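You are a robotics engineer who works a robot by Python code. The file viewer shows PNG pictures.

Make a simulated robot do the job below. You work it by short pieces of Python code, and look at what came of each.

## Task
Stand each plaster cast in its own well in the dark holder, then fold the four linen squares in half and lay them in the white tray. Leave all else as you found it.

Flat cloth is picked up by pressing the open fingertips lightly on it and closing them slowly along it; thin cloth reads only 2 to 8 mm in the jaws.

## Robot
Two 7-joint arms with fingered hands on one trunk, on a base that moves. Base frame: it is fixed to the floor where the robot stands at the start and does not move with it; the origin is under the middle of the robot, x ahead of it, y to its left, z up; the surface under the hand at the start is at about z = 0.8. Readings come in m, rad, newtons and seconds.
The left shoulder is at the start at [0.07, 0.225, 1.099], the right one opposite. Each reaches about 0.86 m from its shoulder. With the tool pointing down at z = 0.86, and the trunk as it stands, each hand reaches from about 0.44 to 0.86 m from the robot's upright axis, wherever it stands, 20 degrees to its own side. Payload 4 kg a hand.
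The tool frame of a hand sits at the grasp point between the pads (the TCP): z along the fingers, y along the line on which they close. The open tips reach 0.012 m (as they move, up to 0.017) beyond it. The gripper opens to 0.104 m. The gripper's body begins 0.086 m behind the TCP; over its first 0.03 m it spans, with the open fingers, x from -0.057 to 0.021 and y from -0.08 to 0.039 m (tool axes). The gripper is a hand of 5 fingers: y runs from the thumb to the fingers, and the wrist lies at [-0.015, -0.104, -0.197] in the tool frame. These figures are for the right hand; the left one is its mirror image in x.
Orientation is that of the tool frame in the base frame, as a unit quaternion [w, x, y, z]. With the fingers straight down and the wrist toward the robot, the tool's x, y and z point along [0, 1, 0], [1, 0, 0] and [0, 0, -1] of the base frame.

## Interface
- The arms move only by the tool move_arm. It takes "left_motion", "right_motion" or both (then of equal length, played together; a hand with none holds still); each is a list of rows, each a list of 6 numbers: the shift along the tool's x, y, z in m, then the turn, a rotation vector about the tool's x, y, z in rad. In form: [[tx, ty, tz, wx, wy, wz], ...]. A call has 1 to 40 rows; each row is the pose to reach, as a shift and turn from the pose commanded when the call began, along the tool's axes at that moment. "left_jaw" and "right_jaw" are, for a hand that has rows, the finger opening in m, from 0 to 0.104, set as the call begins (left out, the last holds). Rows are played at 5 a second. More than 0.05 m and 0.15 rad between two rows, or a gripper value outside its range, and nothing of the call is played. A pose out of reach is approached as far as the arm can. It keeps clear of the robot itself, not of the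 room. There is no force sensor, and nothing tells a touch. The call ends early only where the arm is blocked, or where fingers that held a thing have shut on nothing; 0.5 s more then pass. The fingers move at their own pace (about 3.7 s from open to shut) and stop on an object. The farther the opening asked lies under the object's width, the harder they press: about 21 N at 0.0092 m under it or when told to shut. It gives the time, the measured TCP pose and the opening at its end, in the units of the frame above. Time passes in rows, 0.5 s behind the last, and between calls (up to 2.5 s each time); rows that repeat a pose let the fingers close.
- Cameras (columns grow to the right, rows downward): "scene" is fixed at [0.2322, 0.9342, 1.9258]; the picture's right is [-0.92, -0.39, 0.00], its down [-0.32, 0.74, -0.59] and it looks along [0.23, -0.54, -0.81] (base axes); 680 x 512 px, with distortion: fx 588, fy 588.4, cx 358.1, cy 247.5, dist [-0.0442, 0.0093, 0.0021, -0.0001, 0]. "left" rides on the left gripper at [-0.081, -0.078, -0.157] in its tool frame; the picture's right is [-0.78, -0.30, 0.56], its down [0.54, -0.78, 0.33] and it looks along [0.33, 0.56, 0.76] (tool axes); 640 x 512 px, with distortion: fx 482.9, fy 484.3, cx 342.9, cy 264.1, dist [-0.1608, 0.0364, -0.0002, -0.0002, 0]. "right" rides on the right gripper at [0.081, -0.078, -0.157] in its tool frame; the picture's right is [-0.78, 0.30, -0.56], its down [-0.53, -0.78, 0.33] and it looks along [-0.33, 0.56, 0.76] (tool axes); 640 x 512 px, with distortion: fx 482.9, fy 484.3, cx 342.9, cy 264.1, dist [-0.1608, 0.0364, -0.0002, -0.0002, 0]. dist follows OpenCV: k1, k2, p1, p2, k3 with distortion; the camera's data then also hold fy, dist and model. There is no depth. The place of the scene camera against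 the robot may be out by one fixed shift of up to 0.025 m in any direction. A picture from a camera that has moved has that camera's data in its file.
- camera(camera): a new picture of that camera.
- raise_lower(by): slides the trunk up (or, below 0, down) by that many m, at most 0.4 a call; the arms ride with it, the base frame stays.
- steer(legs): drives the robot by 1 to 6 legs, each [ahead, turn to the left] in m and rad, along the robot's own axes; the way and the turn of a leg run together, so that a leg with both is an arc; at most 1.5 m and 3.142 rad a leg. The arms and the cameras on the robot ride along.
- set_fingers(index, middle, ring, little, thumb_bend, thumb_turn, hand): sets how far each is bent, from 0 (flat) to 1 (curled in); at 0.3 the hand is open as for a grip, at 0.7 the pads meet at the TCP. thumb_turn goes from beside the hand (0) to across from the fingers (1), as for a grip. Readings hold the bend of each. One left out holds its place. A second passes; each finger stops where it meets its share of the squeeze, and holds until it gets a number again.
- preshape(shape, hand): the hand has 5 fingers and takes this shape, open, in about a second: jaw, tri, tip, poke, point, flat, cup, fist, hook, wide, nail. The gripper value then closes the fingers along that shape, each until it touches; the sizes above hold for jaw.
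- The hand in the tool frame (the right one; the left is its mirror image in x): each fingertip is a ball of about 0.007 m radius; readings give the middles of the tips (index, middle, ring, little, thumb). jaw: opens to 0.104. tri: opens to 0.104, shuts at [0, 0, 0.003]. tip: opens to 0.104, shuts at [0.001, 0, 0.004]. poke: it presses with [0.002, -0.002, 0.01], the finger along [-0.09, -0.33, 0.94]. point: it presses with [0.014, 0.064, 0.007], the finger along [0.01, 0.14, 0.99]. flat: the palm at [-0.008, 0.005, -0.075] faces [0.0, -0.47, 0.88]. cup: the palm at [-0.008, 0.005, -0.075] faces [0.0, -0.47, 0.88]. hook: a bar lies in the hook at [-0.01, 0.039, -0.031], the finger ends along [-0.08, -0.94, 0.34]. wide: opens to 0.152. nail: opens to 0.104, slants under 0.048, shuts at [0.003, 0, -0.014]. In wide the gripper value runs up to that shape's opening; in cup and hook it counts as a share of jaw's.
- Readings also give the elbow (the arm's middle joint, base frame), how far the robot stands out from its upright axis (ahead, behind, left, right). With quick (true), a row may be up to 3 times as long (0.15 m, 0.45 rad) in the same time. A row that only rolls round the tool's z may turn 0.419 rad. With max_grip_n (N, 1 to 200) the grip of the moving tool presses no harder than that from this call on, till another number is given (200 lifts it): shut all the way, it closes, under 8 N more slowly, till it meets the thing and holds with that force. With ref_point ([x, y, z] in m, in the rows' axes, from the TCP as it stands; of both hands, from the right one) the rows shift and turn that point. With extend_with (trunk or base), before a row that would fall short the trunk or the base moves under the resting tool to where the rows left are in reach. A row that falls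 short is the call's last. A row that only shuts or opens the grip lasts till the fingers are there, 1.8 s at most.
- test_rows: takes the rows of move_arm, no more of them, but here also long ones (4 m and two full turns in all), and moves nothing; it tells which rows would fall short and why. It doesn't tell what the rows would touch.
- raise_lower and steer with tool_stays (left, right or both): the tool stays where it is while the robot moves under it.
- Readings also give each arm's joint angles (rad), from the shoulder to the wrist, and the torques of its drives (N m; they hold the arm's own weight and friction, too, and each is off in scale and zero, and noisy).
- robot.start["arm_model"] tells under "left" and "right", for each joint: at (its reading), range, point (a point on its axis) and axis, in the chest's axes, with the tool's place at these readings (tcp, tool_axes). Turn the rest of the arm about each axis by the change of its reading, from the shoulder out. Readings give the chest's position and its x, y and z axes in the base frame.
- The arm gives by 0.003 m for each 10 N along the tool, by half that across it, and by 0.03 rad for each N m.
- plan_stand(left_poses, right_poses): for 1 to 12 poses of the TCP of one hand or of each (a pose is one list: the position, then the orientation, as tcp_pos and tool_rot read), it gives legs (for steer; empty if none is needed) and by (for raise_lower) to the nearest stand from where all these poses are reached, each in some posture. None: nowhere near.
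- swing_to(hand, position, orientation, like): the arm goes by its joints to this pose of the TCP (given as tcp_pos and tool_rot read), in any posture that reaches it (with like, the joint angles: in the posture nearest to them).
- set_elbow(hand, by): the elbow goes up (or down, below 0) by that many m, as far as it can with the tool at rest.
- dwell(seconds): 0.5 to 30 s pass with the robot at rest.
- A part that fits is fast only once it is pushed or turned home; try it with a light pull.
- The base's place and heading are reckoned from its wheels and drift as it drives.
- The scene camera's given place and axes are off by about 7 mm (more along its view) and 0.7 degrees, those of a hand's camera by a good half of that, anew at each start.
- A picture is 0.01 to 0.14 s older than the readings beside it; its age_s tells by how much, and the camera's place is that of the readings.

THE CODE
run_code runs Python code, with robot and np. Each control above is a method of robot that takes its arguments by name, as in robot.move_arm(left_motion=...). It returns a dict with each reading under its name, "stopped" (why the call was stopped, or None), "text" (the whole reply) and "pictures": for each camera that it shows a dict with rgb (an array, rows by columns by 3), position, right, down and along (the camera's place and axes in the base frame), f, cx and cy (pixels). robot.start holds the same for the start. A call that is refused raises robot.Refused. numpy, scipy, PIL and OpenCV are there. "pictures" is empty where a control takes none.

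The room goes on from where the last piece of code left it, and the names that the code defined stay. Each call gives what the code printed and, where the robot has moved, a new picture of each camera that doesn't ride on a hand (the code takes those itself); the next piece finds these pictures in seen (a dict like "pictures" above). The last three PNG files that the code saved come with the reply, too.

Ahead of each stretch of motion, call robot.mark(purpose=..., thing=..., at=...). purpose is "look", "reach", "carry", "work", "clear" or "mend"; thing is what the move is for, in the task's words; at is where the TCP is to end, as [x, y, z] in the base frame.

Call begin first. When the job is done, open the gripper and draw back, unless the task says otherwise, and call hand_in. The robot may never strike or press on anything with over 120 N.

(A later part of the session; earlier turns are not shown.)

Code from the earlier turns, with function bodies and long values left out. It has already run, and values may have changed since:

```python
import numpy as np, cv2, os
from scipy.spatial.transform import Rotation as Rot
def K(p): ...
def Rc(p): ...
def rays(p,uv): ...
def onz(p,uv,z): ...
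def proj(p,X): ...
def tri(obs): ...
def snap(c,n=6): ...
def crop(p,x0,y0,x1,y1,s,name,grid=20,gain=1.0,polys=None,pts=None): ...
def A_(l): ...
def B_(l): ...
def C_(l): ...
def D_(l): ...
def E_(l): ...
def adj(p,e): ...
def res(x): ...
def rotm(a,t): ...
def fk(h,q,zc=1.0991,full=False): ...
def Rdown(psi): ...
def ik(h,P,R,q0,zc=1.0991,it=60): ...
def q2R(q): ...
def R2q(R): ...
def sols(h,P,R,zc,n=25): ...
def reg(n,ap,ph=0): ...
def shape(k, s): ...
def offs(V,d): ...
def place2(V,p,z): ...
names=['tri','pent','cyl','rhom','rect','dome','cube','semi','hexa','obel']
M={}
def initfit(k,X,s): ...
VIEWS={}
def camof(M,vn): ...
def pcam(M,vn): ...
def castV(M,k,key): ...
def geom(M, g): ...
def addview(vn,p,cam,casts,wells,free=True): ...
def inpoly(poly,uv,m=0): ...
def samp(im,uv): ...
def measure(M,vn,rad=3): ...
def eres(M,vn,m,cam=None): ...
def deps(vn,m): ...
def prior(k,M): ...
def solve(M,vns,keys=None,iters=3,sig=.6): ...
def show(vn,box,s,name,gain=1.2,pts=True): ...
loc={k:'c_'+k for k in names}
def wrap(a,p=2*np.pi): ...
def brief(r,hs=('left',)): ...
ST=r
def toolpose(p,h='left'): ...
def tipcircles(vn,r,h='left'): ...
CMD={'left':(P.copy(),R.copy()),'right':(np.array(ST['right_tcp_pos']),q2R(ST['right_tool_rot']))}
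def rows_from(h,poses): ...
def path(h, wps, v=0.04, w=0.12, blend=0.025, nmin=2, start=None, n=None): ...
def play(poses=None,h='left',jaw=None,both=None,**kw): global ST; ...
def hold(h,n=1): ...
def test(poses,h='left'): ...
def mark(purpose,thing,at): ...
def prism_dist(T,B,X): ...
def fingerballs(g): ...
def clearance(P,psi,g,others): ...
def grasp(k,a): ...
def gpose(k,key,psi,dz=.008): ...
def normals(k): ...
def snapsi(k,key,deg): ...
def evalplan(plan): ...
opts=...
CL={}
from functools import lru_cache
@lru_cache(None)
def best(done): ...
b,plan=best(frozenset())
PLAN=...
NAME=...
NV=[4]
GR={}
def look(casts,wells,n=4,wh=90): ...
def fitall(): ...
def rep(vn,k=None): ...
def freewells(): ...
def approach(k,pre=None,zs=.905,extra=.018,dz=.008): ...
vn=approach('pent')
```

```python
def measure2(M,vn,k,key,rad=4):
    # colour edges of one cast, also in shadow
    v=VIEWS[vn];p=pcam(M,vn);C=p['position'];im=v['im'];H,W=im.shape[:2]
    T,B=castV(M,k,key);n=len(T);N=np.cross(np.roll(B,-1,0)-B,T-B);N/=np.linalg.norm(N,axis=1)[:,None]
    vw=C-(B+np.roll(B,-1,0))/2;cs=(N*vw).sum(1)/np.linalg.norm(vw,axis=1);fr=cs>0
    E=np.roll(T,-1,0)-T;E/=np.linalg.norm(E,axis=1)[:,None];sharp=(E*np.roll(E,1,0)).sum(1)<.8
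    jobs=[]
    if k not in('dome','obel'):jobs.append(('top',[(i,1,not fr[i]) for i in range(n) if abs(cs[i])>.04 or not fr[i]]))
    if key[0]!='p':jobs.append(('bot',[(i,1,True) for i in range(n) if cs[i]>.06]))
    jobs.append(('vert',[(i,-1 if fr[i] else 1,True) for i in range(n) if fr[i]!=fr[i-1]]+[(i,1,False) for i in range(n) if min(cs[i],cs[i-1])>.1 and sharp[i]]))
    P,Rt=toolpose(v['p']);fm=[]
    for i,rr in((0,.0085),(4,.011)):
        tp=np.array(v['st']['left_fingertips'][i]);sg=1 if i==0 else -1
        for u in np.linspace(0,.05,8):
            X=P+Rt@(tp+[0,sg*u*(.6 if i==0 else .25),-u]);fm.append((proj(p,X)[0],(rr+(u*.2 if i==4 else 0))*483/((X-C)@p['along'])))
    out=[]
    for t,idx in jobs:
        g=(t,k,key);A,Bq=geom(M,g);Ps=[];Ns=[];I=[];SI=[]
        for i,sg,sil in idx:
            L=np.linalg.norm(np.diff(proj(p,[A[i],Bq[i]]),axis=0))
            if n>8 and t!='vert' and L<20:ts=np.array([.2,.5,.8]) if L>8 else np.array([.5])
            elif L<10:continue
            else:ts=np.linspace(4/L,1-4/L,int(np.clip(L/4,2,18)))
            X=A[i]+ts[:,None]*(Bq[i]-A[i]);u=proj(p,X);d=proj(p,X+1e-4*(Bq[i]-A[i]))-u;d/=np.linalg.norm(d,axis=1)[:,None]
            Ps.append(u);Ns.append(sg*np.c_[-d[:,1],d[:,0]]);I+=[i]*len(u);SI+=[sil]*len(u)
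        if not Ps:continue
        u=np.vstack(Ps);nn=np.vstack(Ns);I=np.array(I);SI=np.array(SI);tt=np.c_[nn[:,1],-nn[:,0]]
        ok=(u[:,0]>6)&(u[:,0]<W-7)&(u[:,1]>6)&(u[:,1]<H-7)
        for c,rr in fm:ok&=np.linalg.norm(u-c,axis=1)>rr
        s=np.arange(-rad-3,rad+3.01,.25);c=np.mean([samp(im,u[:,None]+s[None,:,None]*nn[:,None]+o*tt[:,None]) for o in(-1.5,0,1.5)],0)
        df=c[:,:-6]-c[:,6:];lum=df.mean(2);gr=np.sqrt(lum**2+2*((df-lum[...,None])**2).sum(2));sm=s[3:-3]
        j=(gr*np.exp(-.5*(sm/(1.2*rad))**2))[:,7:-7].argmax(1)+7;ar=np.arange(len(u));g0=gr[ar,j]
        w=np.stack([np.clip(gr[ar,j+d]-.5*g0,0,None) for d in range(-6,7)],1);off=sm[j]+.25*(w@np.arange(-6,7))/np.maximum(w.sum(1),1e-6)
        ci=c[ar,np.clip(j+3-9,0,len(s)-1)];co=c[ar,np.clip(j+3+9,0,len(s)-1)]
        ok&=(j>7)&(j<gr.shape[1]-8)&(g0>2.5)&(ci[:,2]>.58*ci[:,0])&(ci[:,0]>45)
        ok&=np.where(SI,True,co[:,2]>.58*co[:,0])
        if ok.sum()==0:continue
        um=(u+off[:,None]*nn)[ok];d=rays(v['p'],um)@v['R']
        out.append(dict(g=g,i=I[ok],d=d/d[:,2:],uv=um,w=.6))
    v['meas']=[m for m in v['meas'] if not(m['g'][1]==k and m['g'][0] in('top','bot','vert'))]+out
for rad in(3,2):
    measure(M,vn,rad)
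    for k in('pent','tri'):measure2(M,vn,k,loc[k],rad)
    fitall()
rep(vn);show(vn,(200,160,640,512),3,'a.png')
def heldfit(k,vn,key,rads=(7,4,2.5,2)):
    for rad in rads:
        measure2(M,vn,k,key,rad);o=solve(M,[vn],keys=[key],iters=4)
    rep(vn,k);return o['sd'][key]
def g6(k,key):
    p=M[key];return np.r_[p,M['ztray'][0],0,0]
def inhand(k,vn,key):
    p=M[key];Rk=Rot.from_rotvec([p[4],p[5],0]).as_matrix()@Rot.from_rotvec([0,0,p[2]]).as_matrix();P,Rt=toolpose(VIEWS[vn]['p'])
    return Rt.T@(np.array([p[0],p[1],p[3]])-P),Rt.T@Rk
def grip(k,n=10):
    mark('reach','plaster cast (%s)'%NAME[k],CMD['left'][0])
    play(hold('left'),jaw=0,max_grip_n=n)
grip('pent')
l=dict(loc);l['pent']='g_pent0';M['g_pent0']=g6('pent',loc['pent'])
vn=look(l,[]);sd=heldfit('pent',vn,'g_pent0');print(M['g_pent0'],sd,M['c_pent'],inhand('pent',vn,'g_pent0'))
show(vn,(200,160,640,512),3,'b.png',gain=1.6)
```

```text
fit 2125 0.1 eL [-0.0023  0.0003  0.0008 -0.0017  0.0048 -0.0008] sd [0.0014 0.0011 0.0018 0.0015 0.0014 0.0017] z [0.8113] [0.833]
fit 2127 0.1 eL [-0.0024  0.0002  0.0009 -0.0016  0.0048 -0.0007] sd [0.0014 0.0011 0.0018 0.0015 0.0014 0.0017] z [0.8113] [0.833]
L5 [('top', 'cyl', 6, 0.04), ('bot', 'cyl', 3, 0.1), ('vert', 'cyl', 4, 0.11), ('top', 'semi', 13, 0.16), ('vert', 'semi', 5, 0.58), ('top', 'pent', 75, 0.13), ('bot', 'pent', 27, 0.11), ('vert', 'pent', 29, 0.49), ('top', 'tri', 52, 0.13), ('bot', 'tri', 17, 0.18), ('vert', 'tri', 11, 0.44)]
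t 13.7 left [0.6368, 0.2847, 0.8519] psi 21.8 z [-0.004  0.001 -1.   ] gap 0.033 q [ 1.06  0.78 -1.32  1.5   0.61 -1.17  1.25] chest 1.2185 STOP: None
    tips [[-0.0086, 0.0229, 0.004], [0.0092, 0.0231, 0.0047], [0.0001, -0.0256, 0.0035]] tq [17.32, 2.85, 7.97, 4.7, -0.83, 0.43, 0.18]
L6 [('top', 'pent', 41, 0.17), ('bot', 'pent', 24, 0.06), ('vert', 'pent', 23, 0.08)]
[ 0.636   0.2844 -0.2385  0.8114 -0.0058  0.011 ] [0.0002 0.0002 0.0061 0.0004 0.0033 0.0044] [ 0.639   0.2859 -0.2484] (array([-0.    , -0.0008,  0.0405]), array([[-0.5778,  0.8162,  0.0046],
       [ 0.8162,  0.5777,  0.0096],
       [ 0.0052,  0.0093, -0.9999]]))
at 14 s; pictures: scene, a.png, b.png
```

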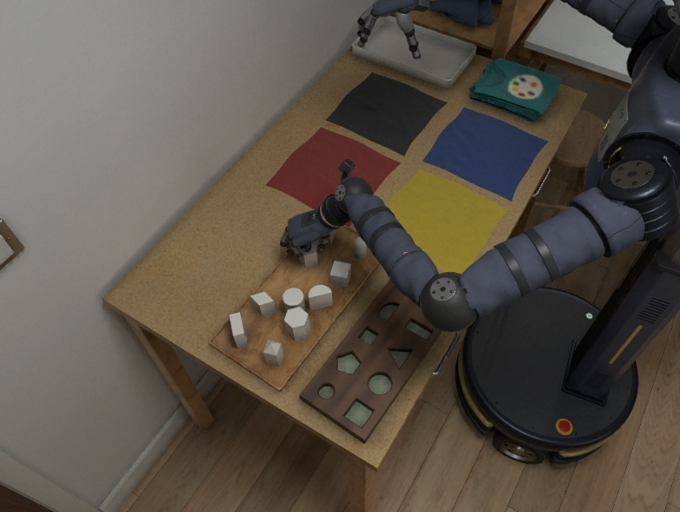

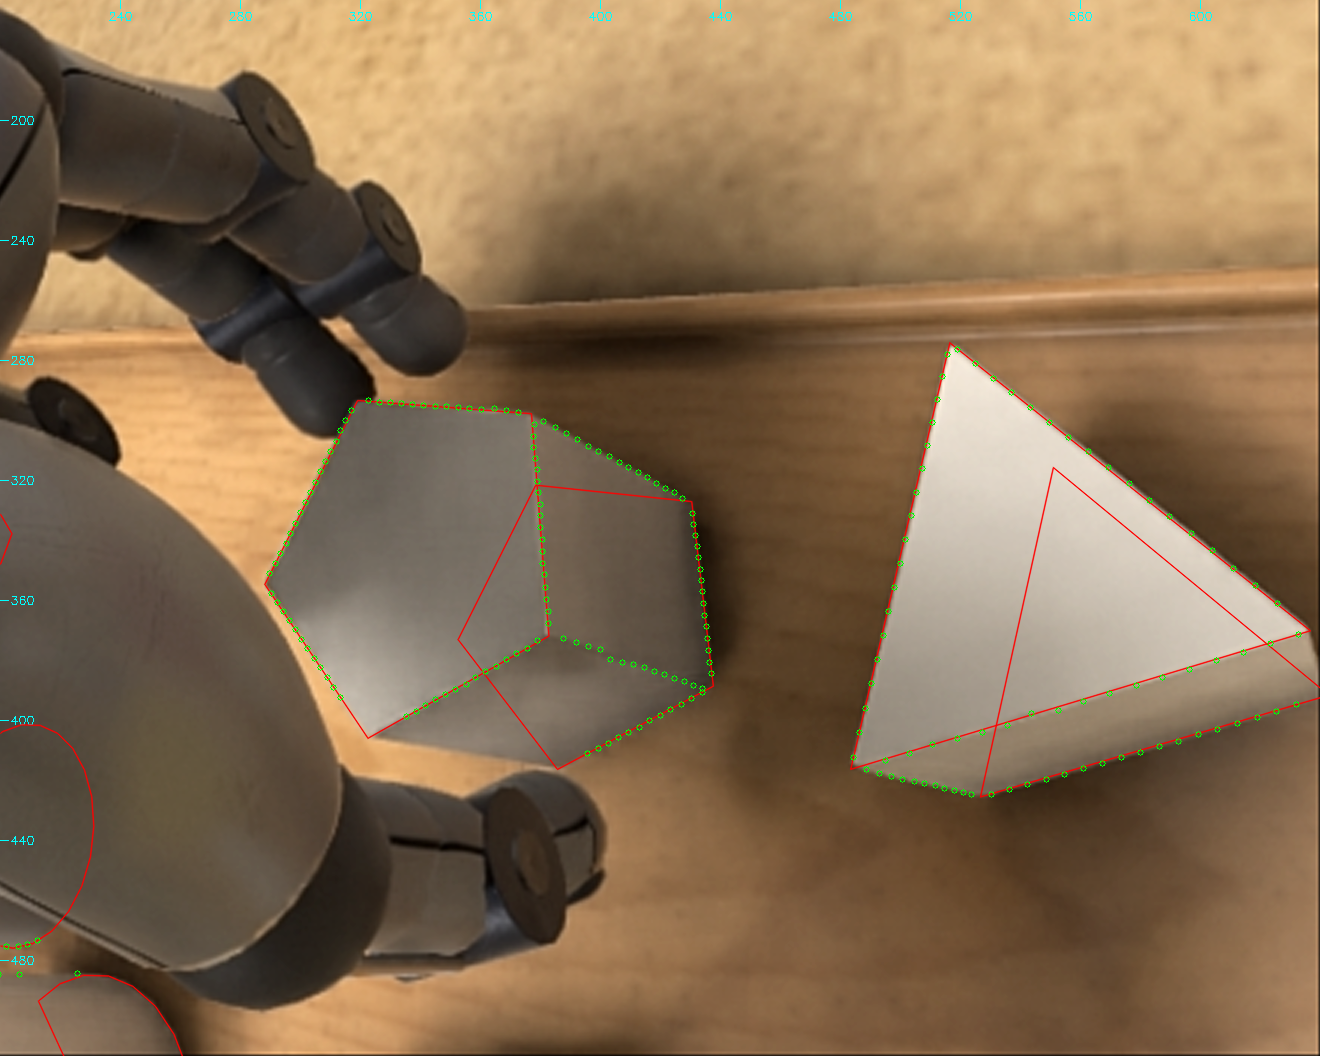

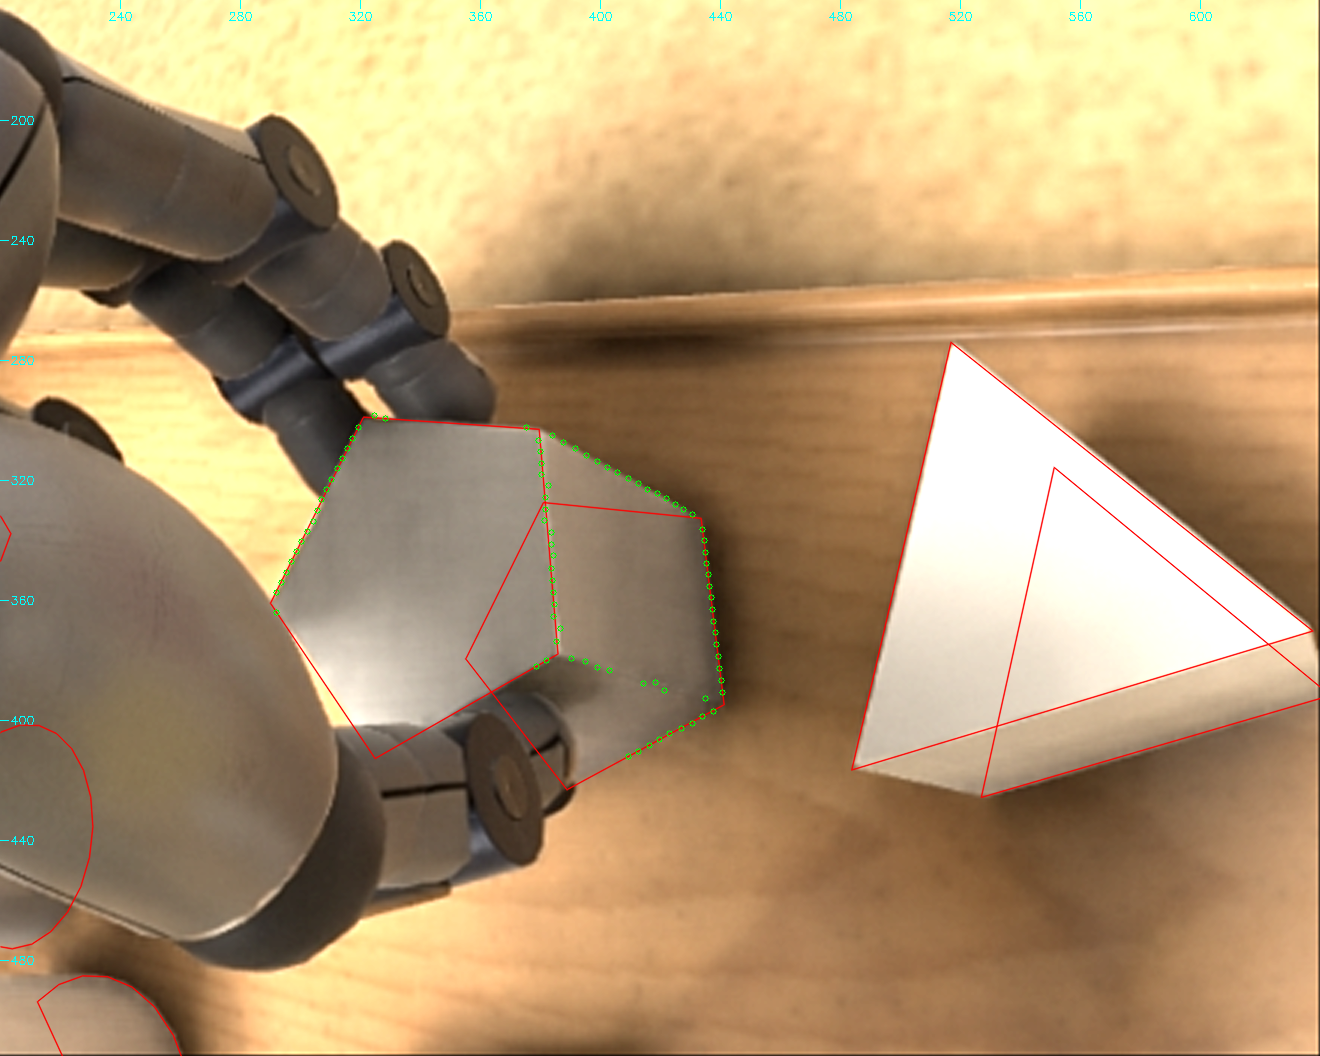

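```python
HELD={}
SYM=dict(tri=3,pent=5,rhom=2,rect=2,cube=4,semi=1,hexa=6,obel=4,cyl=0,dome=0)
def target(k,zb,psi,level=True):
    # tool pose that stands the held cast in line with its well, bottom at zb
    t,Rk=HELD[k];w=M['w_'+k];Rw=Rdown(psi)@Rk;yaw=np.arctan2(Rw[1,0],Rw[0,0])
    if SYM[k]:yaw+=wrap(w[2]-yaw,2*np.pi/SYM[k])
    Rt=Rot.from_rotvec([0,0,yaw]).as_matrix()@Rk.T
    if not level:Rt=Rdown(np.arctan2(Rt[1,1],Rt[0,1]))
    return np.r_[w[:2],zb]-Rt@t,Rt
def setheld(k,vn,key):
    P,Rt=toolpose(VIEWS[vn]['p']);t,Rk=HELD[k];X=P+Rt@t;Rw=Rt@Rk
    yaw=np.arctan2(Rw[1,0],Rw[0,0]);rv=Rot.from_matrix(Rw@Rot.from_rotvec([0,0,-yaw]).as_matrix()).as_rotvec()
    M[key]=np.array([X[0],X[1],yaw,X[2],rv[0],rv[1]])
def carry(k,zclear=.890,above=.008):
    Pt,Rt=target(k,M['zh'][0]+above,np.radians(PLAN[k][1]),level=False);P0,R0_=CMD['left'];zs=zclear+HELD[k][0][2]
    ps=path('left',[(np.r_[P0[:2],zs+.004],R0_),(np.r_[Pt[:2],zs+.004],Rt),(Pt,Rt)],v=.035,w=.12,blend=.018);t=test(ps)
    if not t.startswith('every'):print(t);raise RuntimeError
    mark('carry','plaster cast (%s)'%NAME[k],Pt-[0,0,above+M['wd'][0]]);play(ps)
    loc.pop(k,None);return check(k)
def check(k):
    key='g_%s%d'%(k,NV[0]+1);l=dict(loc);l[k]=key;vn=look(l,freewells());setheld(k,vn,key)
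    for rad in(4,2):
        measure(M,vn,rad);VIEWS[vn]['meas']=[m for m in VIEWS[vn]['meas'] if m['g'][2]!=key];fitall()
    rep(vn);keep=VIEWS[vn]['meas'];setheld(k,vn,key)
    sd=heldfit(k,vn,key);old=HELD[k];HELD[k]=inhand(k,vn,key);show(vn,(160,120,640,512),3,'a.png',gain=1.7);VIEWS[vn]['meas']=keep
    p=M[key];print('cast',p,'sd',sd,'well',M['w_'+k],'d',M['d_'+vn]);print('in hand',HELD[k][0],'was',old[0],'turn',Rot.from_matrix(HELD[k][1]@old[1].T).as_rotvec())
    print('error mm',(p[:2]-M['w_'+k][:2])*1000,'deg',np.degrees(wrap(p[2]-M['w_'+k][2],2*np.pi/SYM[k])) if SYM[k] else 0,'tilt',np.degrees(p[4:]),'above',p[3]-M['zh'][0])
    return vn
HELD['pent']=inhand('pent',vn,'g_pent0');del VIEWS[vn]
vn=carry('pent')
```

```text
t 17.0 left [0.4506, 0.4878, 0.881] psi -12.2 z [ 0.003 -0.003 -1.   ] gap 0.0328 q [ 0.87  1.62 -1.35  1.78  1.54 -0.45 -0.06] chest 1.2192 STOP: None
    tips [[-0.0086, 0.0229, 0.004], [0.0092, 0.0231, 0.0047], [0.0001, -0.0256, 0.0035]] tq [6.82, 8.73, 7.92, 2.49, -0.18, 0.87, 0.11]
fit 2658 0.109 eL [-0.0025  0.0002  0.0011 -0.0012  0.0047 -0.0001] sd [0.0014 0.001  0.0018 0.0012 0.0012 0.0014] z [0.8113] [0.8332]
fit 2660 0.109 eL [-0.0026  0.0001  0.0012 -0.0012  0.0049  0.    ] sd [0.0014 0.001  0.0018 0.0012 0.0012 0.0014] z [0.8113] [0.8332]
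L7 [('top', 'cyl', 48, 0.14), ('bot', 'cyl', 11, 0.11), ('vert', 'cyl', 2, 0.99), ('top', 'rhom', 39, 0.04), ('vert', 'rhom', 8, 0.15), ('top', 'rect', 31, 0.11), ('bot', 'rect', 9, 0.14), ('vert', 'rect', 12, 0.66), ('top', 'cube', 17, 0.08), ('bot', 'cube', 24, 0.13), ('vert', 'cube', 16, 0.71), ('top', 'semi', 36, 0.08), ('bot', 'semi', 15, 0.14), ('vert', 'semi', 12, 0.47), ('top', 'hexa', 64, 0.08), ('bot', 'hexa', 23, 0.32), ('vert', 'hexa', 12, 0.44), ('bot', 'obel', 2, 0.16), ('vert', 'obel', 12, 0.05), ('flo', 'tri', 10, 0.1), ('rim', 'tri', 10, 0.22), ('rim', 'pent', 4, 0.08), ('flo', 'cyl', 3, 0.37), ('thr', 'cyl', 14, 0.12), ('rim', 'cyl', 18, 0.28), ('rim', 'semi', 6, 0.33), ('flo', 'obel', 30, 0.11), ('thr', 'obel', 10, 0.04), ('rim', 'obel', 35, 0.15)]
L7 [('rim', 'pent', 4, 0.08), ('top', 'pent', 41, 0.15), ('bot', 'pent', 24, 0.1), ('vert', 'pent', 29, 0.29)]
cast [ 0.45    0.488  -0.8204  0.8404  0.0073  0.0013] sd [0.0002 0.0002 0.0058 0.0004 0.0034 0.0044] well [0.4505 0.4882 2.9404] d [ 0.0003 -0.0002  0.0001  0.0002  0.0003  0.0001]
in hand [ 0.0001 -0.0004  0.0405] was [-0.     -0.0008  0.0405] turn [-0.0041  0.0138 -0.0082]
error mm [-0.4408 -0.2088] deg 0.5241416483904785 tilt [0.4192 0.0767] above 0.00722320381189101
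at 17 s; pictures: scene, a.png
```

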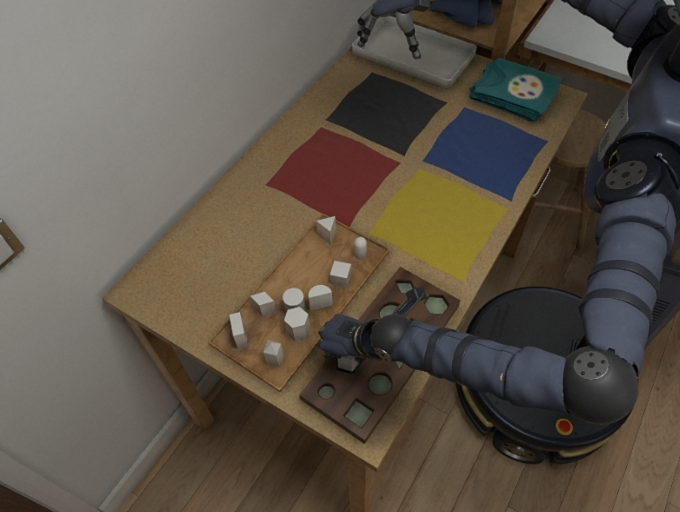

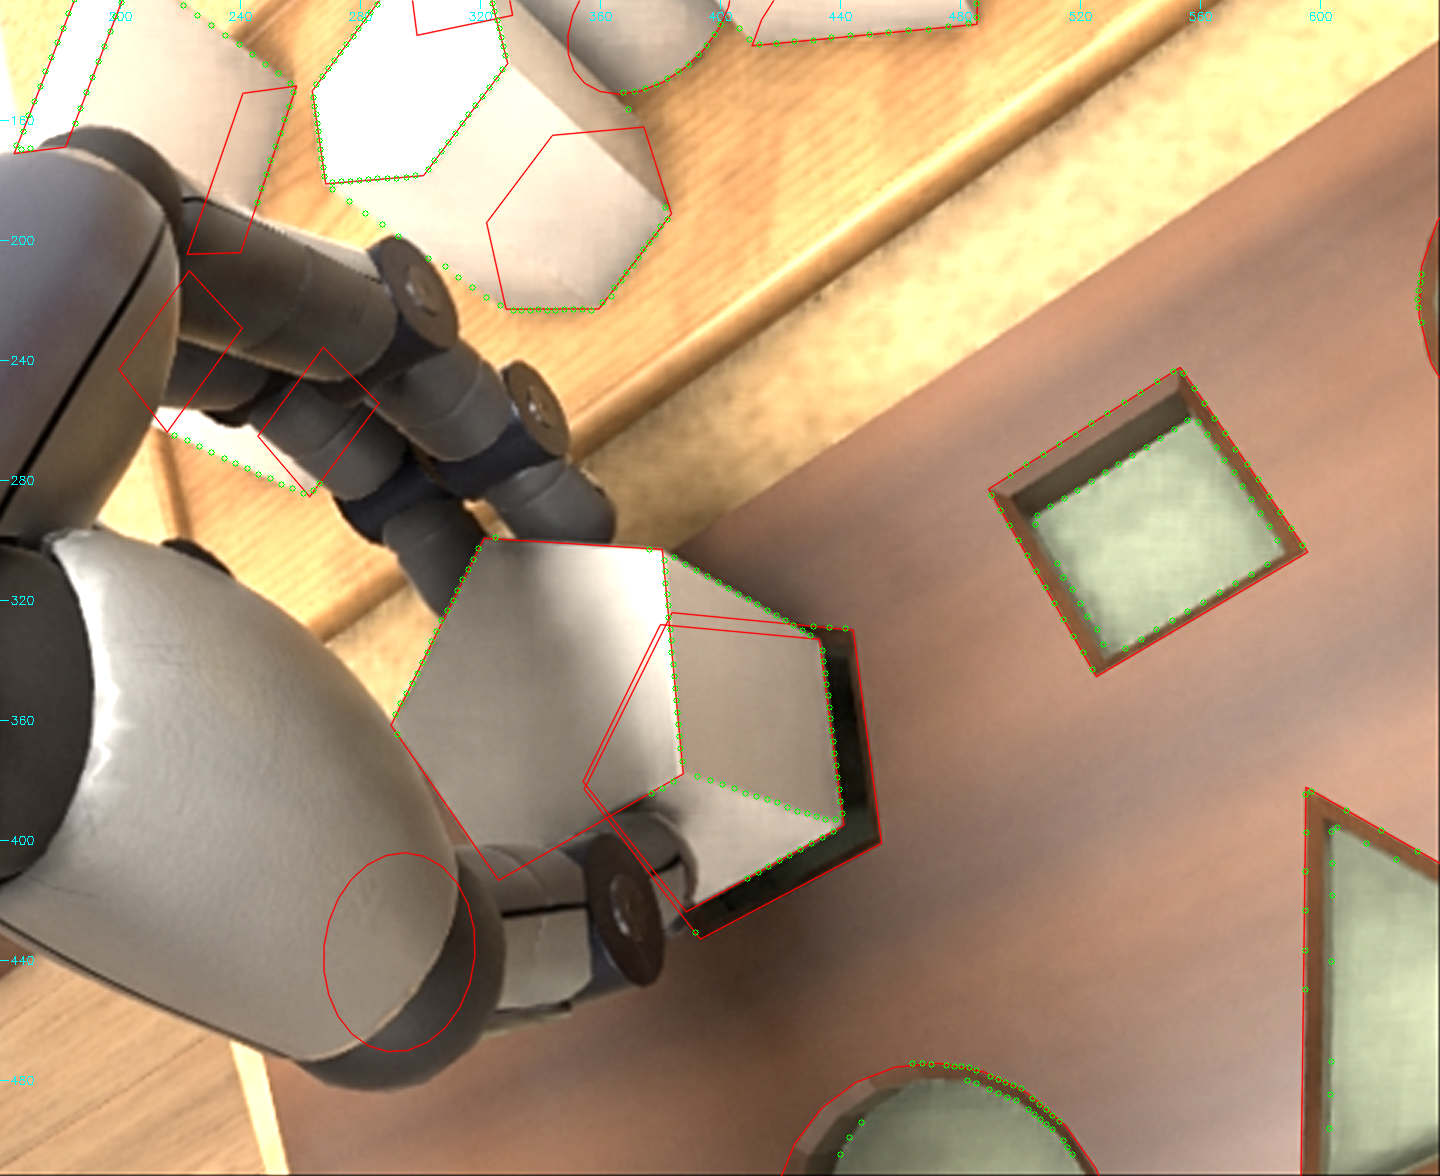

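```python
def insert(k,vn,extra=0.0):
    key=VIEWS[vn]['casts'][k];p=M[key];w=M['w_'+k];P0,R0_=CMD['left']
    dy=wrap(w[2]-p[2],2*np.pi/SYM[k]) if SYM[k] else 0
    tl=np.array([p[4],p[5],0]);tl=tl if np.linalg.norm(tl)>.015 else 0*tl
    dR=Rot.from_rotvec([0,0,dy]).as_matrix()@Rot.from_rotvec(-tl).as_matrix()
    B=np.array([p[0],p[1],p[3]]);zf=M['zh'][0]-M['wd'][0]-extra
    def pose(z):return (np.r_[w[:2],z]+dR@(P0-B),dR@R0_)
    zh=M['zh'][0];big=np.hypot(*(p[:2]-w[:2]))>.0012 or abs(dy)>.035 or tl.any()
    zs=([min(p[3],zh+.006),zh+.003] if big else [zh+.003])+[zh-.002,zh-.007,zf+.002,zf]
    ps=[pose(z) for z in zs];mark('carry','plaster cast (%s)'%NAME[k],ps[-1][0]);play(ps)
    key2='g_%s%d'%(k,NV[0]+1);l=dict(loc);l[k]=key2;v2=look(l,freewells());setheld(k,v2,key2)
    measure(M,v2,2);VIEWS[v2]['meas']=[m for m in VIEWS[v2]['meas'] if m['g'][2]!=key2];solve(M,[v2],keys=['d_'+v2])
    VIEWS[v2]['casts'][k]=key2;old=HELD[k]
    for rad in(4,2.5,2):
        measure2(M,v2,k,key2,rad);VIEWS[v2]['meas']=[m for m in VIEWS[v2]['meas'] if not(m['g'][0]=='bot' and m['g'][1]==k)];solve(M,[v2],keys=[key2],iters=4)
    q=M[key2];h=inhand(k,v2,key2);print('seated: off mm',(q[:2]-w[:2])*1000,'over floor mm %.1f'%((q[3]-zh+M['wd'][0])*1000),'tilt',np.degrees(q[4:]),'slip',h[0]-old[0])
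    show(v2,(160,120,640,512),2,'b.png',gain=1.7,pts=False);del VIEWS[v2]
    M['p_'+k]=np.r_[q[:2],q[2]];return q
q=insert('pent',vn)
```

```text
t 18.3 left [0.4513, 0.4885, 0.8601] psi -12.6 z [ 0.001 -0.004 -1.   ] gap 0.0328 q [ 0.85  1.58 -1.37  1.74  1.55 -0.41 -0.09] chest 1.2192 STOP: None
    tips [[-0.0086, 0.0229, 0.004], [0.0092, 0.0231, 0.0047], [0.0001, -0.0256, 0.0035]] tq [6.78, 8.25, 7.33, 2.11, -0.08, 0.82, 0.04]
seated: off mm [2.2325 1.4589] over floor mm -0.8 tilt [ 0.6072 -0.9594] slip [0.0013 0.0018 0.0014]
at 18 s; pictures: scene, b.png
```

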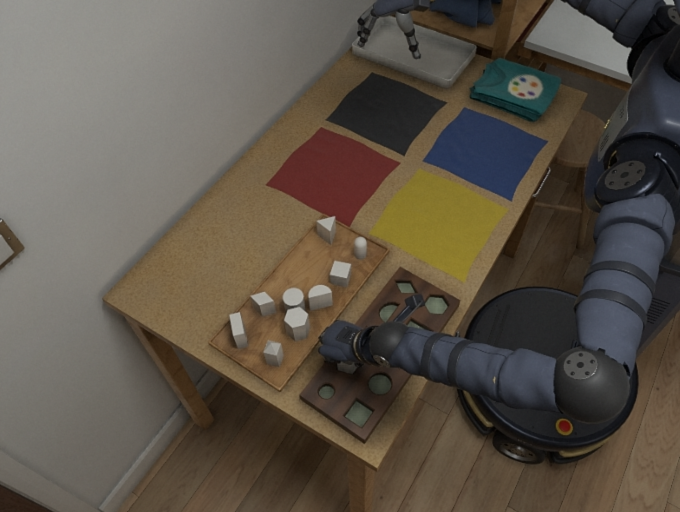

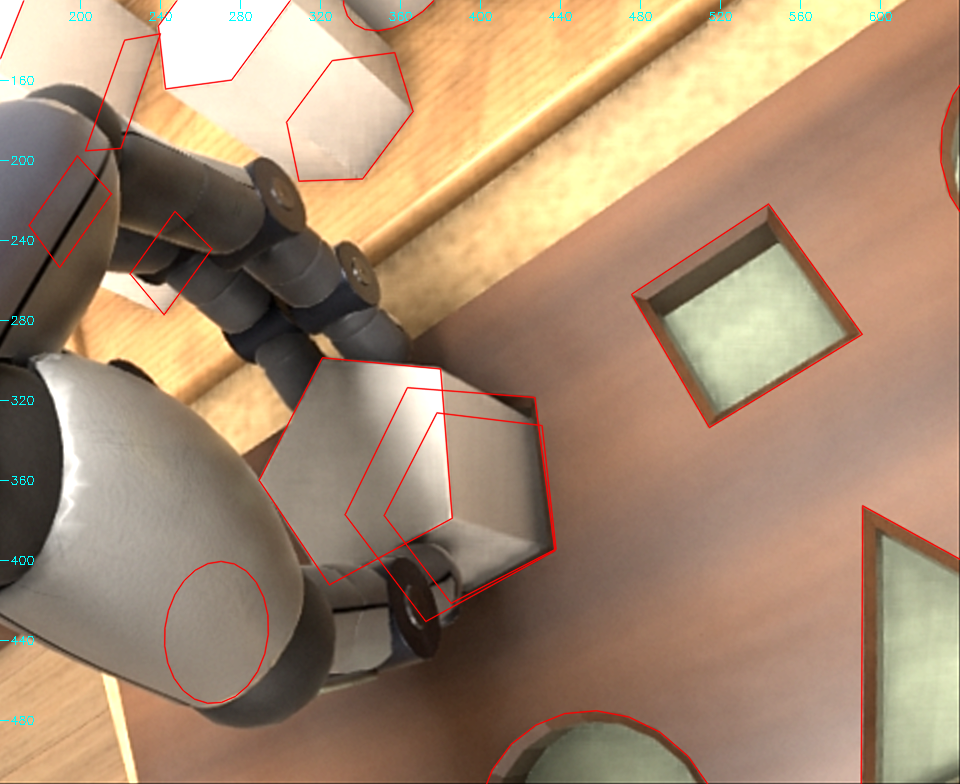

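```python
LASTW=[0]
def release(k,extra=.011):
    w=GR[k][2]+extra;mark('clear','plaster cast (%s)'%NAME[k],CMD['left'][0]);play(hold('left'),jaw=w);LASTW[0]=w
    M['p_'+k]=np.r_[M['w_'+k][:2],M['p_'+k][2] if SYM[k] else 0];loc[k]='p_'+k
def approach(k,zs=.91,extra=.018,dz=.008):
    pa=snapsi(k,loc[k],PLAN[k][0]);G,w=gpose(k,loc[k],pa,dz);R=Rdown(pa);P0,R0_=CMD['left'];g=max(w+extra,LASTW[0])
    print('opening',g,'clear',clearance(G,pa,g,{a:b for a,b in loc.items() if a!=k}))
    wps=[(np.r_[P0[:2],zs],R0_),(np.r_[G[:2],zs],R),(G,R)]
    ps=path('left',wps,v=.035,w=.12,blend=.016);t=test(ps)
    if not t.startswith('every'):print(t);raise RuntimeError
    mark('reach','plaster cast (%s)'%NAME[k],G);play(ps,jaw=g);GR[k]=(G,pa,w)
    vn=look(loc,freewells())
    for rad in(4,2):
        measure(M,vn,rad);measure2(M,vn,k,loc[k],rad);fitall()
    rep(vn);P,Rt=toolpose(VIEWS[vn]['p']);G2,_=gpose(k,loc[k],pa,dz);e=Rt.T@(G2-P)
    print('grasp error in tool mm',e*1000,'deg',np.degrees(snapsi(k,loc[k],PLAN[k][0])-np.arctan2(Rt[1,1],Rt[0,1])))
    show(vn,(160,120,640,512),2,'c.png',gain=1.6)
    n=sum(len(m['i']) for m in VIEWS[vn]['meas'] if m['g'][1]==k and m['g'][0] in('top','bot','vert'))
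    return vn,e,n
release('pent')
vn,e,n=approach('rhom');print(n)
```

```text
t 19.8 left [0.4514, 0.4883, 0.8598] psi -12.6 z [ 0.001 -0.004 -1.   ] gap 0.0491 q [ 0.85  1.58 -1.37  1.74  1.55 -0.41 -0.09] chest 1.2192 STOP: None
    tips [[-0.0094, 0.0316, 0.0039], [0.0087, 0.0316, 0.0035], [0.0013, -0.0333, 0.0026]] tq [7.29, 8.79, 7.68, 2.28, -0.11, 0.85, 0.18]
opening 0.049505540886028654 clear (np.float64(31.8), 'hexa')
t 22.6 left [0.6692, 0.4414, 0.8525] psi -47.1 z [ 0.002  0.001 -1.   ] gap 0.0493 q [ 1.26  0.52 -1.16  0.05  1.97 -1.2  -1.52] chest 1.2189 STOP: None
    tips [[-0.0094, 0.0316, 0.0039], [0.0087, 0.0316, 0.0035], [0.0013, -0.0333, 0.0026]] tq [19.99, 2.97, 1.53, 4.15, 0.39, 0.19, 0.19]
fit 3015 0.117 eL [-0.0025  0.0003  0.001  -0.001   0.0043  0.0003] sd [0.0013 0.0009 0.0018 0.0011 0.001  0.0013] z [0.8111] [0.833]
fit 3014 0.115 eL [-0.0025  0.0004  0.001  -0.001   0.0043  0.0004] sd [0.0013 0.0009 0.0018 0.0011 0.001  0.0013] z [0.8111] [0.833]
L9 [('top', 'cyl', 123, 0.2), ('bot', 'cyl', 14, 0.11), ('vert', 'cyl', 13, 0.4), ('top', 'rect', 4, 0.26), ('top', 'semi', 31, 0.41), ('vert', 'semi', 2, 0.47), ('top', 'hexa', 27, 0.11), ('top', 'rhom', 67, 0.09), ('bot', 'rhom', 31, 0.18), ('vert', 'rhom', 42, 0.15)]
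grasp error in tool mm [0.9815 0.0363 0.1277] deg 0.19163140602873252
140
at 23 s; pictures: scene, c.png
```

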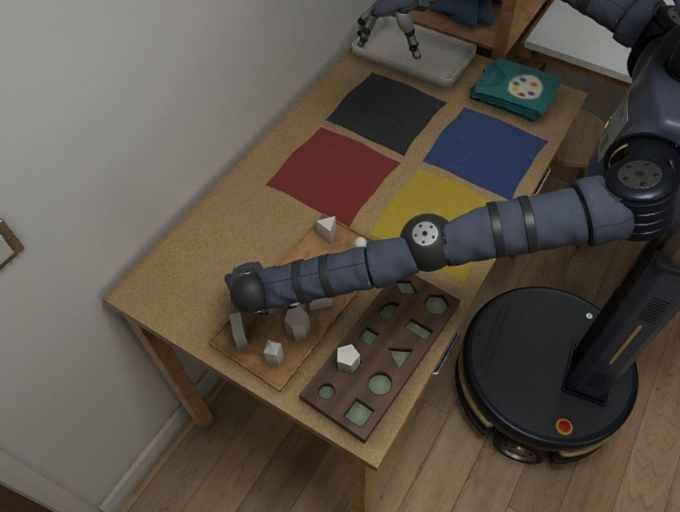

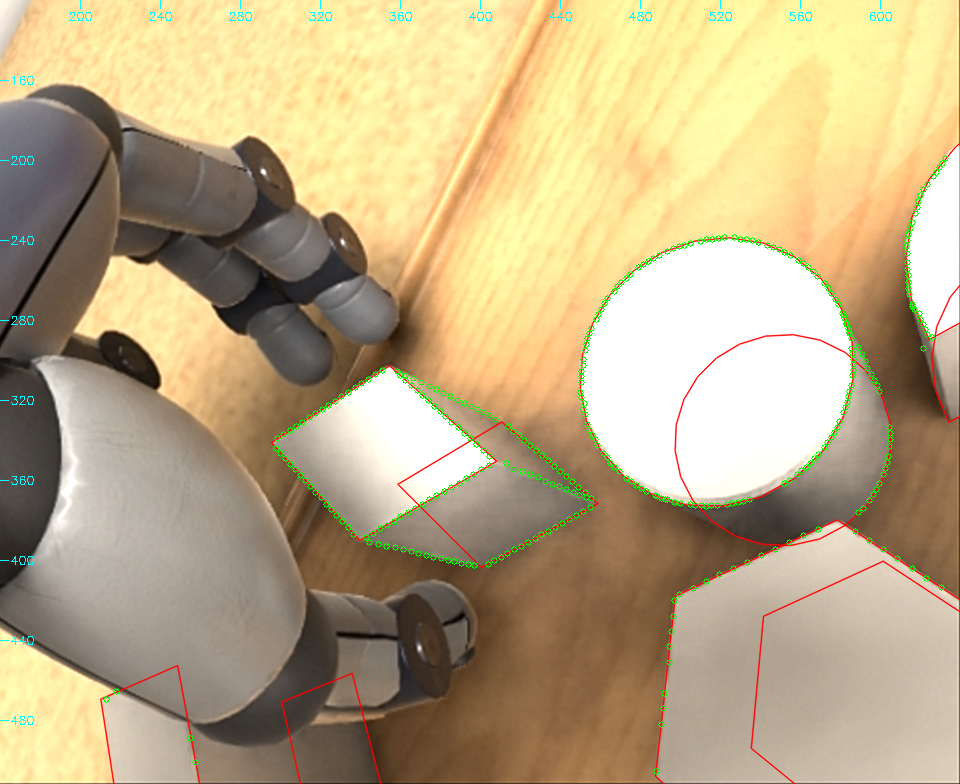

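```python
def take(k,n=10):
    grip(k,n);key='g_%s0'%k;l=dict(loc);l[k]=key;M[key]=g6(k,loc[k])
    vn=look(l,[]);sd=heldfit(k,vn,key);HELD[k]=inhand(k,vn,key);print('held',M[key],'from',M[loc[k]],'in hand',HELD[k][0])
    show(vn,(160,120,640,512),2,'b.png',gain=1.6);del VIEWS[vn]
    if abs(ST['left_finger_gap']-GR[k][2])>.009 or np.hypot(*M[key][4:])>.06:raise RuntimeError('check grip')
take('rhom');vn=carry('rhom')
```

```text
t 24.5 left [0.6692, 0.4415, 0.8521] psi -47.0 z [-0.001  0.002 -1.   ] gap 0.0226 q [ 1.25  0.52 -1.16  0.05  1.97 -1.2  -1.52] chest 1.2189 STOP: None
    tips [[-0.0088, 0.0169, 0.0038], [0.0086, 0.0171, 0.0045], [0.0002, -0.0221, 0.0023]] tq [20.39, 2.44, 1.67, 3.99, 0.52, 0.06, 0.18]
L10 [('top', 'rhom', 36, 0.04), ('bot', 'rhom', 31, 0.07), ('vert', 'rhom', 9, 0.11)]
held [ 0.6661  0.441  -2.9437  0.8112 -0.0025 -0.0135] from [ 0.667   0.4397 -2.9654] in hand [-0.0029 -0.0014  0.0406]
t 27.9 left [0.4107, 0.2763, 0.8814] psi -69.4 z [ 0.002  0.    -1.   ] gap 0.0224 q [ 0.9   1.37 -1.29  2.    1.76 -0.78 -0.81] chest 1.2193 STOP: None
    tips [[-0.0088, 0.0169, 0.0038], [0.0086, 0.0171, 0.0045], [0.0002, -0.0221, 0.0023]] tq [10.01, 6.27, 7.65, 4.26, 0.31, 0.63, 0.14]
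fit 3151 0.117 eL [-0.0026  0.0003  0.0011 -0.0009  0.0044  0.0005] sd [0.0013 0.0008 0.0017 0.001  0.0009 0.0011] z [0.8111] [0.8331]
fit 3153 0.116 eL [-0.0026  0.0003  0.0011 -0.0008  0.0043  0.0005] sd [0.0013 0.0008 0.0017 0.001  0.0009 0.0011] z [0.8111] [0.8332]
L11 [('bot', 'dome', 9, 0.2), ('vert', 'dome', 9, 0.43), ('top', 'cube', 23, 0.07), ('bot', 'cube', 11, 0.23), ('vert', 'cube', 11, 0.54), ('thr', 'rhom', 16, 0.05), ('rim', 'rhom', 15, 0.06), ('rim', 'semi', 16, 0.27), ('flo', 'hexa', 10, 0.09), ('thr', 'hexa', 8, 0.08), ('rim', 'hexa', 11, 0.2)]
L11 [('thr', 'rhom', 16, 0.05), ('rim', 'rhom', 15, 0.06), ('top', 'rhom', 35, 0.06), ('bot', 'rhom', 31, 0.06), ('vert', 'rhom', 9, 0.03)]
cast [ 0.4077  0.2769  2.9481  0.8405 -0.0099 -0.0153] sd [0.0003 0.0002 0.0048 0.0007 0.003  0.0041] well [ 0.4074  0.2769 -0.201 ] d [ 0.0001 -0.      0.0001  0.0002  0.0001 -0.0002]
in hand [-0.0029 -0.0012  0.0408] was [-0.0029 -0.0014  0.0406] turn [-0.0004  0.0016  0.001 ]
error mm [ 0.283  -0.0576] deg 0.43279690737254306 tilt [-0.5676 -0.8766] above 0.0073550161255335755
at 28 s; pictures: scene, b.png, a.png
```

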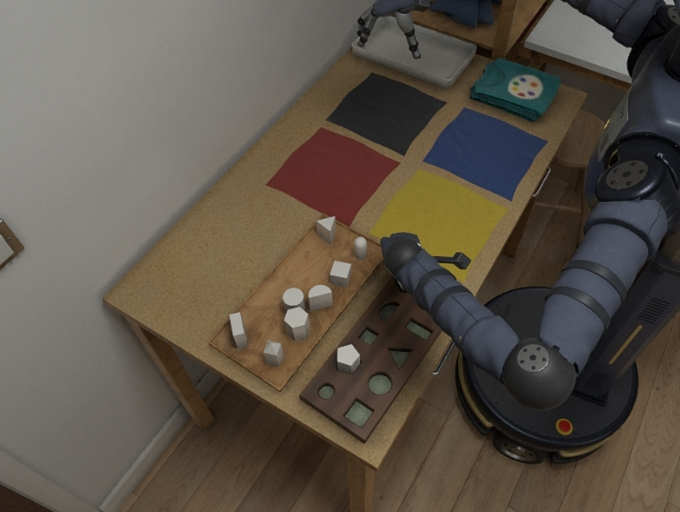

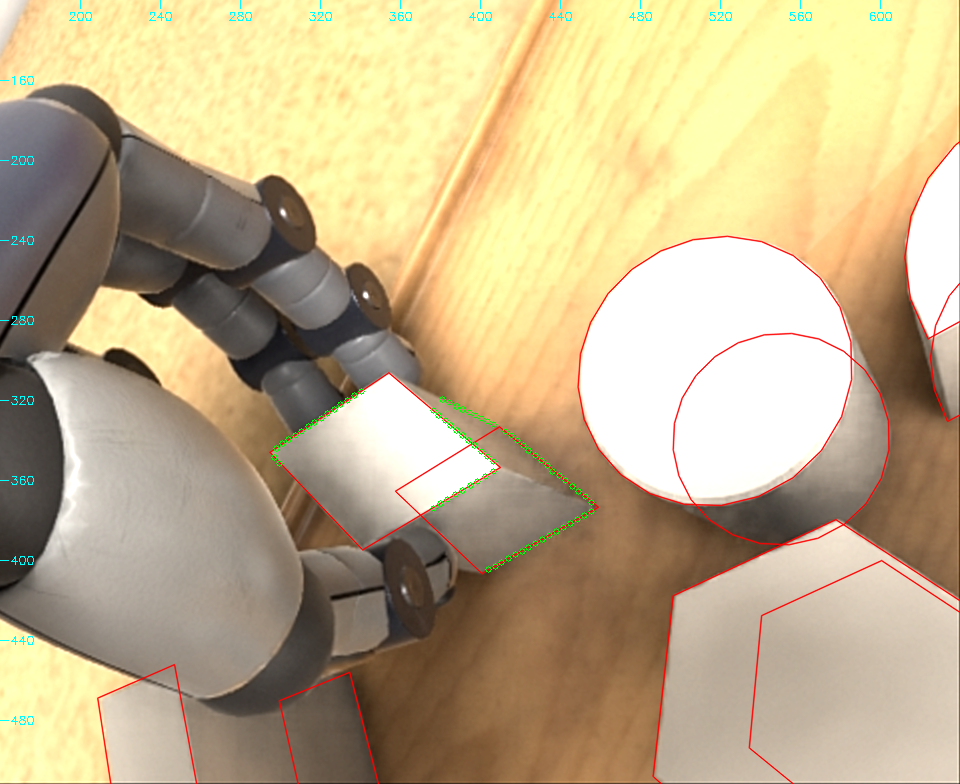

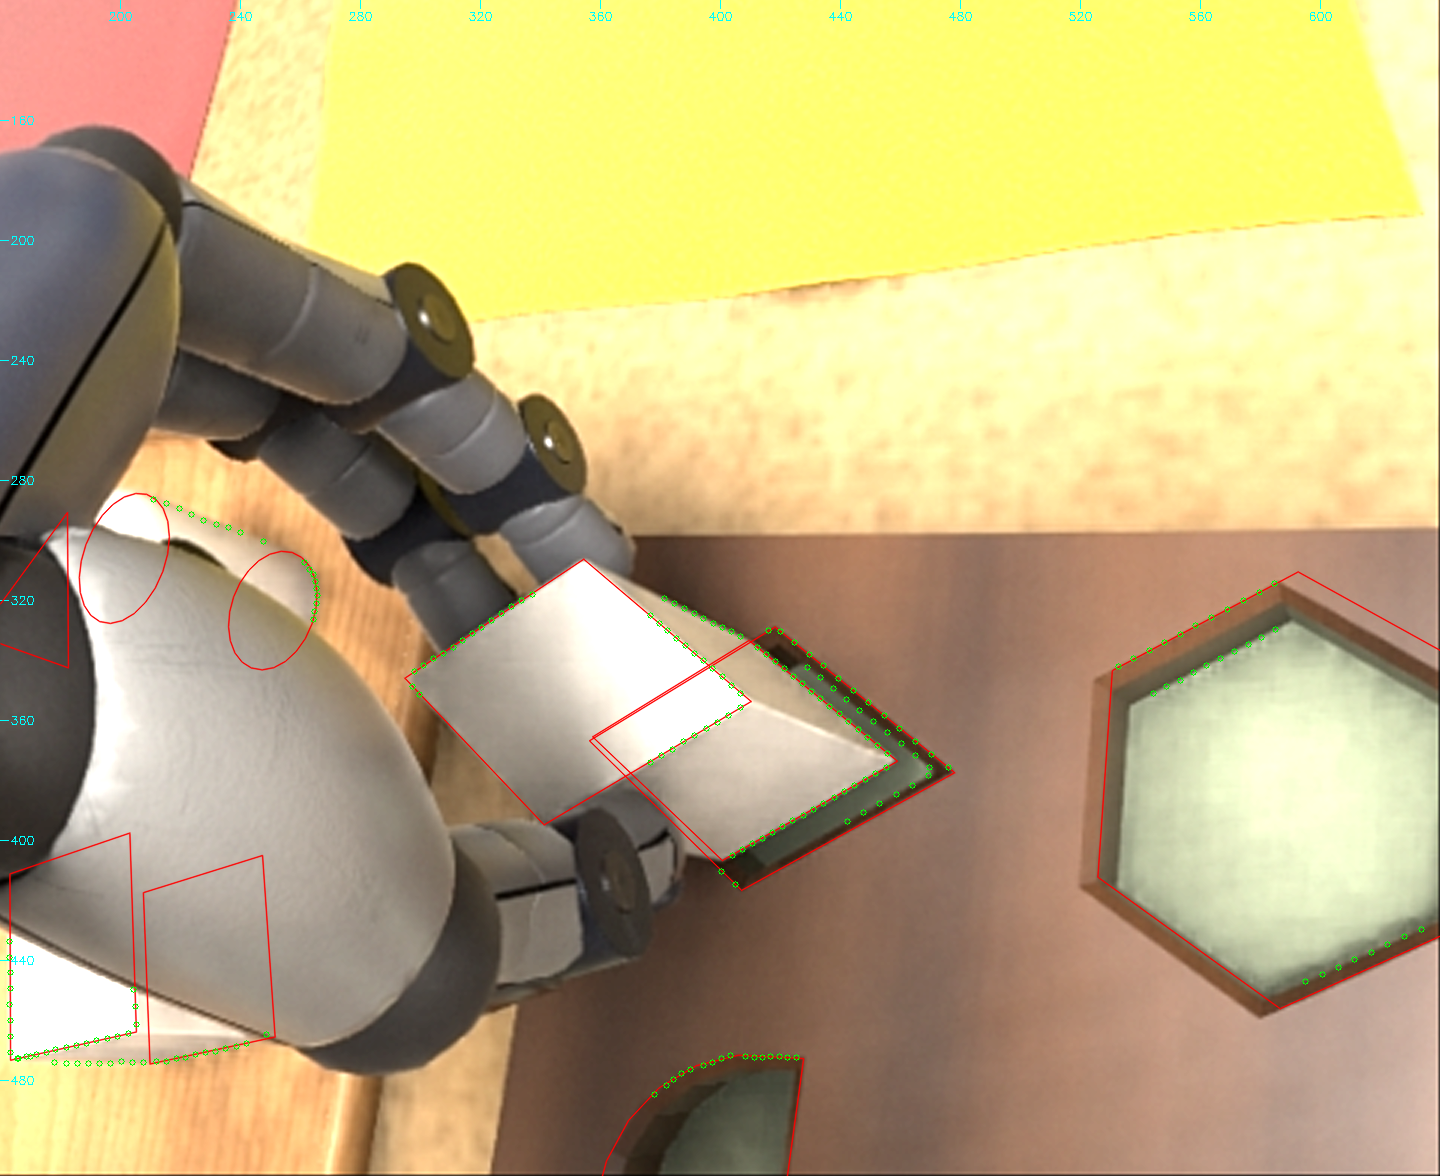

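```python
M['w_hexa']=np.r_[2*M['w_rect'][:2]-M['w_tri'][:2],-.2]
key=VIEWS[vn]['casts']['rhom']
for rad in(4,2):
    measure(M,vn,rad);VIEWS[vn]['meas']=[m for m in VIEWS[vn]['meas'] if m['g'][2]!=key];fitall()
rep(vn,'hexa');print(M['w_hexa'])
tips0=np.array(ST['left_fingertips'])
q=insert('rhom',vn)
def seated(q,tips0):
    d=abs(np.array(ST['left_fingertips'])-tips0)[[0,1,4]].max();up=q[3]-M['zh'][0]+M['wd'][0]
    print('finger give',d,'up',up);return d<.0025 and up<.0035
if seated(q,tips0):
    release('rhom');vn,e,n=approach('cube',dz=.006);print(n)
```

```text
fit 3209 0.116 eL [-0.0026  0.0003  0.0011 -0.0008  0.0042  0.0004] sd [0.0013 0.0008 0.0017 0.001  0.0009 0.0011] z [0.8112] [0.8332]
fit 3209 0.116 eL [-0.0026  0.0003  0.0011 -0.0008  0.0042  0.0004] sd [0.0013 0.0008 0.0017 0.001  0.0009 0.0011] z [0.8112] [0.8332]
L11 [('flo', 'hexa', 32, 0.12), ('thr', 'hexa', 9, 0.08), ('rim', 'hexa', 45, 0.13)]
[ 0.3331  0.2919 -0.1978]
t 29.3 left [0.4113, 0.2763, 0.8603] psi -70.2 z [-0.018  0.009 -1.   ] gap 0.0221 q [ 0.93  1.33 -1.36  1.95  1.76 -0.76 -0.84] chest 1.2194 STOP: None
    tips [[-0.0096, 0.0154, 0.0042], [0.0091, 0.0158, 0.0037], [0.0002, -0.0221, 0.0023]] tq [8.98, 6.14, 7.16, 3.66, 0.26, 0.69, 0.14]
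seated: off mm [ 0.3143 -0.88  ] over floor mm -0.3 tilt [-1.5015  0.5096] slip [-0.0001  0.0014  0.0008]
finger give 0.0014999999999999979 up -0.0002501836387454118
t 30.8 left [0.4113, 0.2766, 0.8603] psi -70.2 z [-0.018  0.009 -1.   ] gap 0.0379 q [ 0.93  1.33 -1.36  1.95  1.76 -0.76 -0.84] chest 1.2194 STOP: None
    tips [[-0.0093, 0.0259, 0.004], [0.0092, 0.0268, 0.0047], [0.0, -0.0284, 0.0026]] tq [9.79, 5.34, 7.16, 3.75, 0.28, 0.55, 0.16]
opening 0.05583627458803535 clear (np.float64(43.8), 'semi')
t 34.6 left [0.5506, 0.3028, 0.842] psi 9.5 z [-0.003 -0.    -1.   ] gap 0.0554 q [ 0.91  1.04 -1.29  1.83  0.58 -1.04  1.17] chest 1.2186 STOP: None
    tips [[-0.0073, 0.0338, 0.0036], [0.0093, 0.0351, 0.0047], [0.001, -0.0365, 0.0035]] tq [12.66, 4.76, 7.87, 4.86, -0.9, 0.44, 0.2]
fit 3417 0.12 eL [-0.0026  0.0004  0.0011 -0.0008  0.0041  0.0004] sd [0.0013 0.0008 0.0017 0.001  0.0009 0.0011] z [0.8112] [0.8332]
fit 3418 0.121 eL [-0.0025  0.0004  0.0011 -0.0009  0.0041  0.0004] sd [0.0013 0.0008 0.0017 0.001  0.0009 0.0011] z [0.8112] [0.8332]
L13 [('top', 'tri', 36, 0.05), ('bot', 'tri', 12, 0.17), ('vert', 'tri', 24, 0.45), ('top', 'rect', 2, 0.62), ('vert', 'rect', 1, 0.0), ('bot', 'dome', 7, 0.08), ('vert', 'dome', 13, 0.15), ('vert', 'hexa', 2, 0.66), ('top', 'cube', 59, 0.26), ('bot', 'cube', 31, 0.18), ('vert', 'cube', 22, 0.17)]
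grasp error in tool mm [-0.3773 -0.0128 -0.3866] deg -0.0492034739673041
112
at 35 s; pictures: scene, b.png, c.png
```

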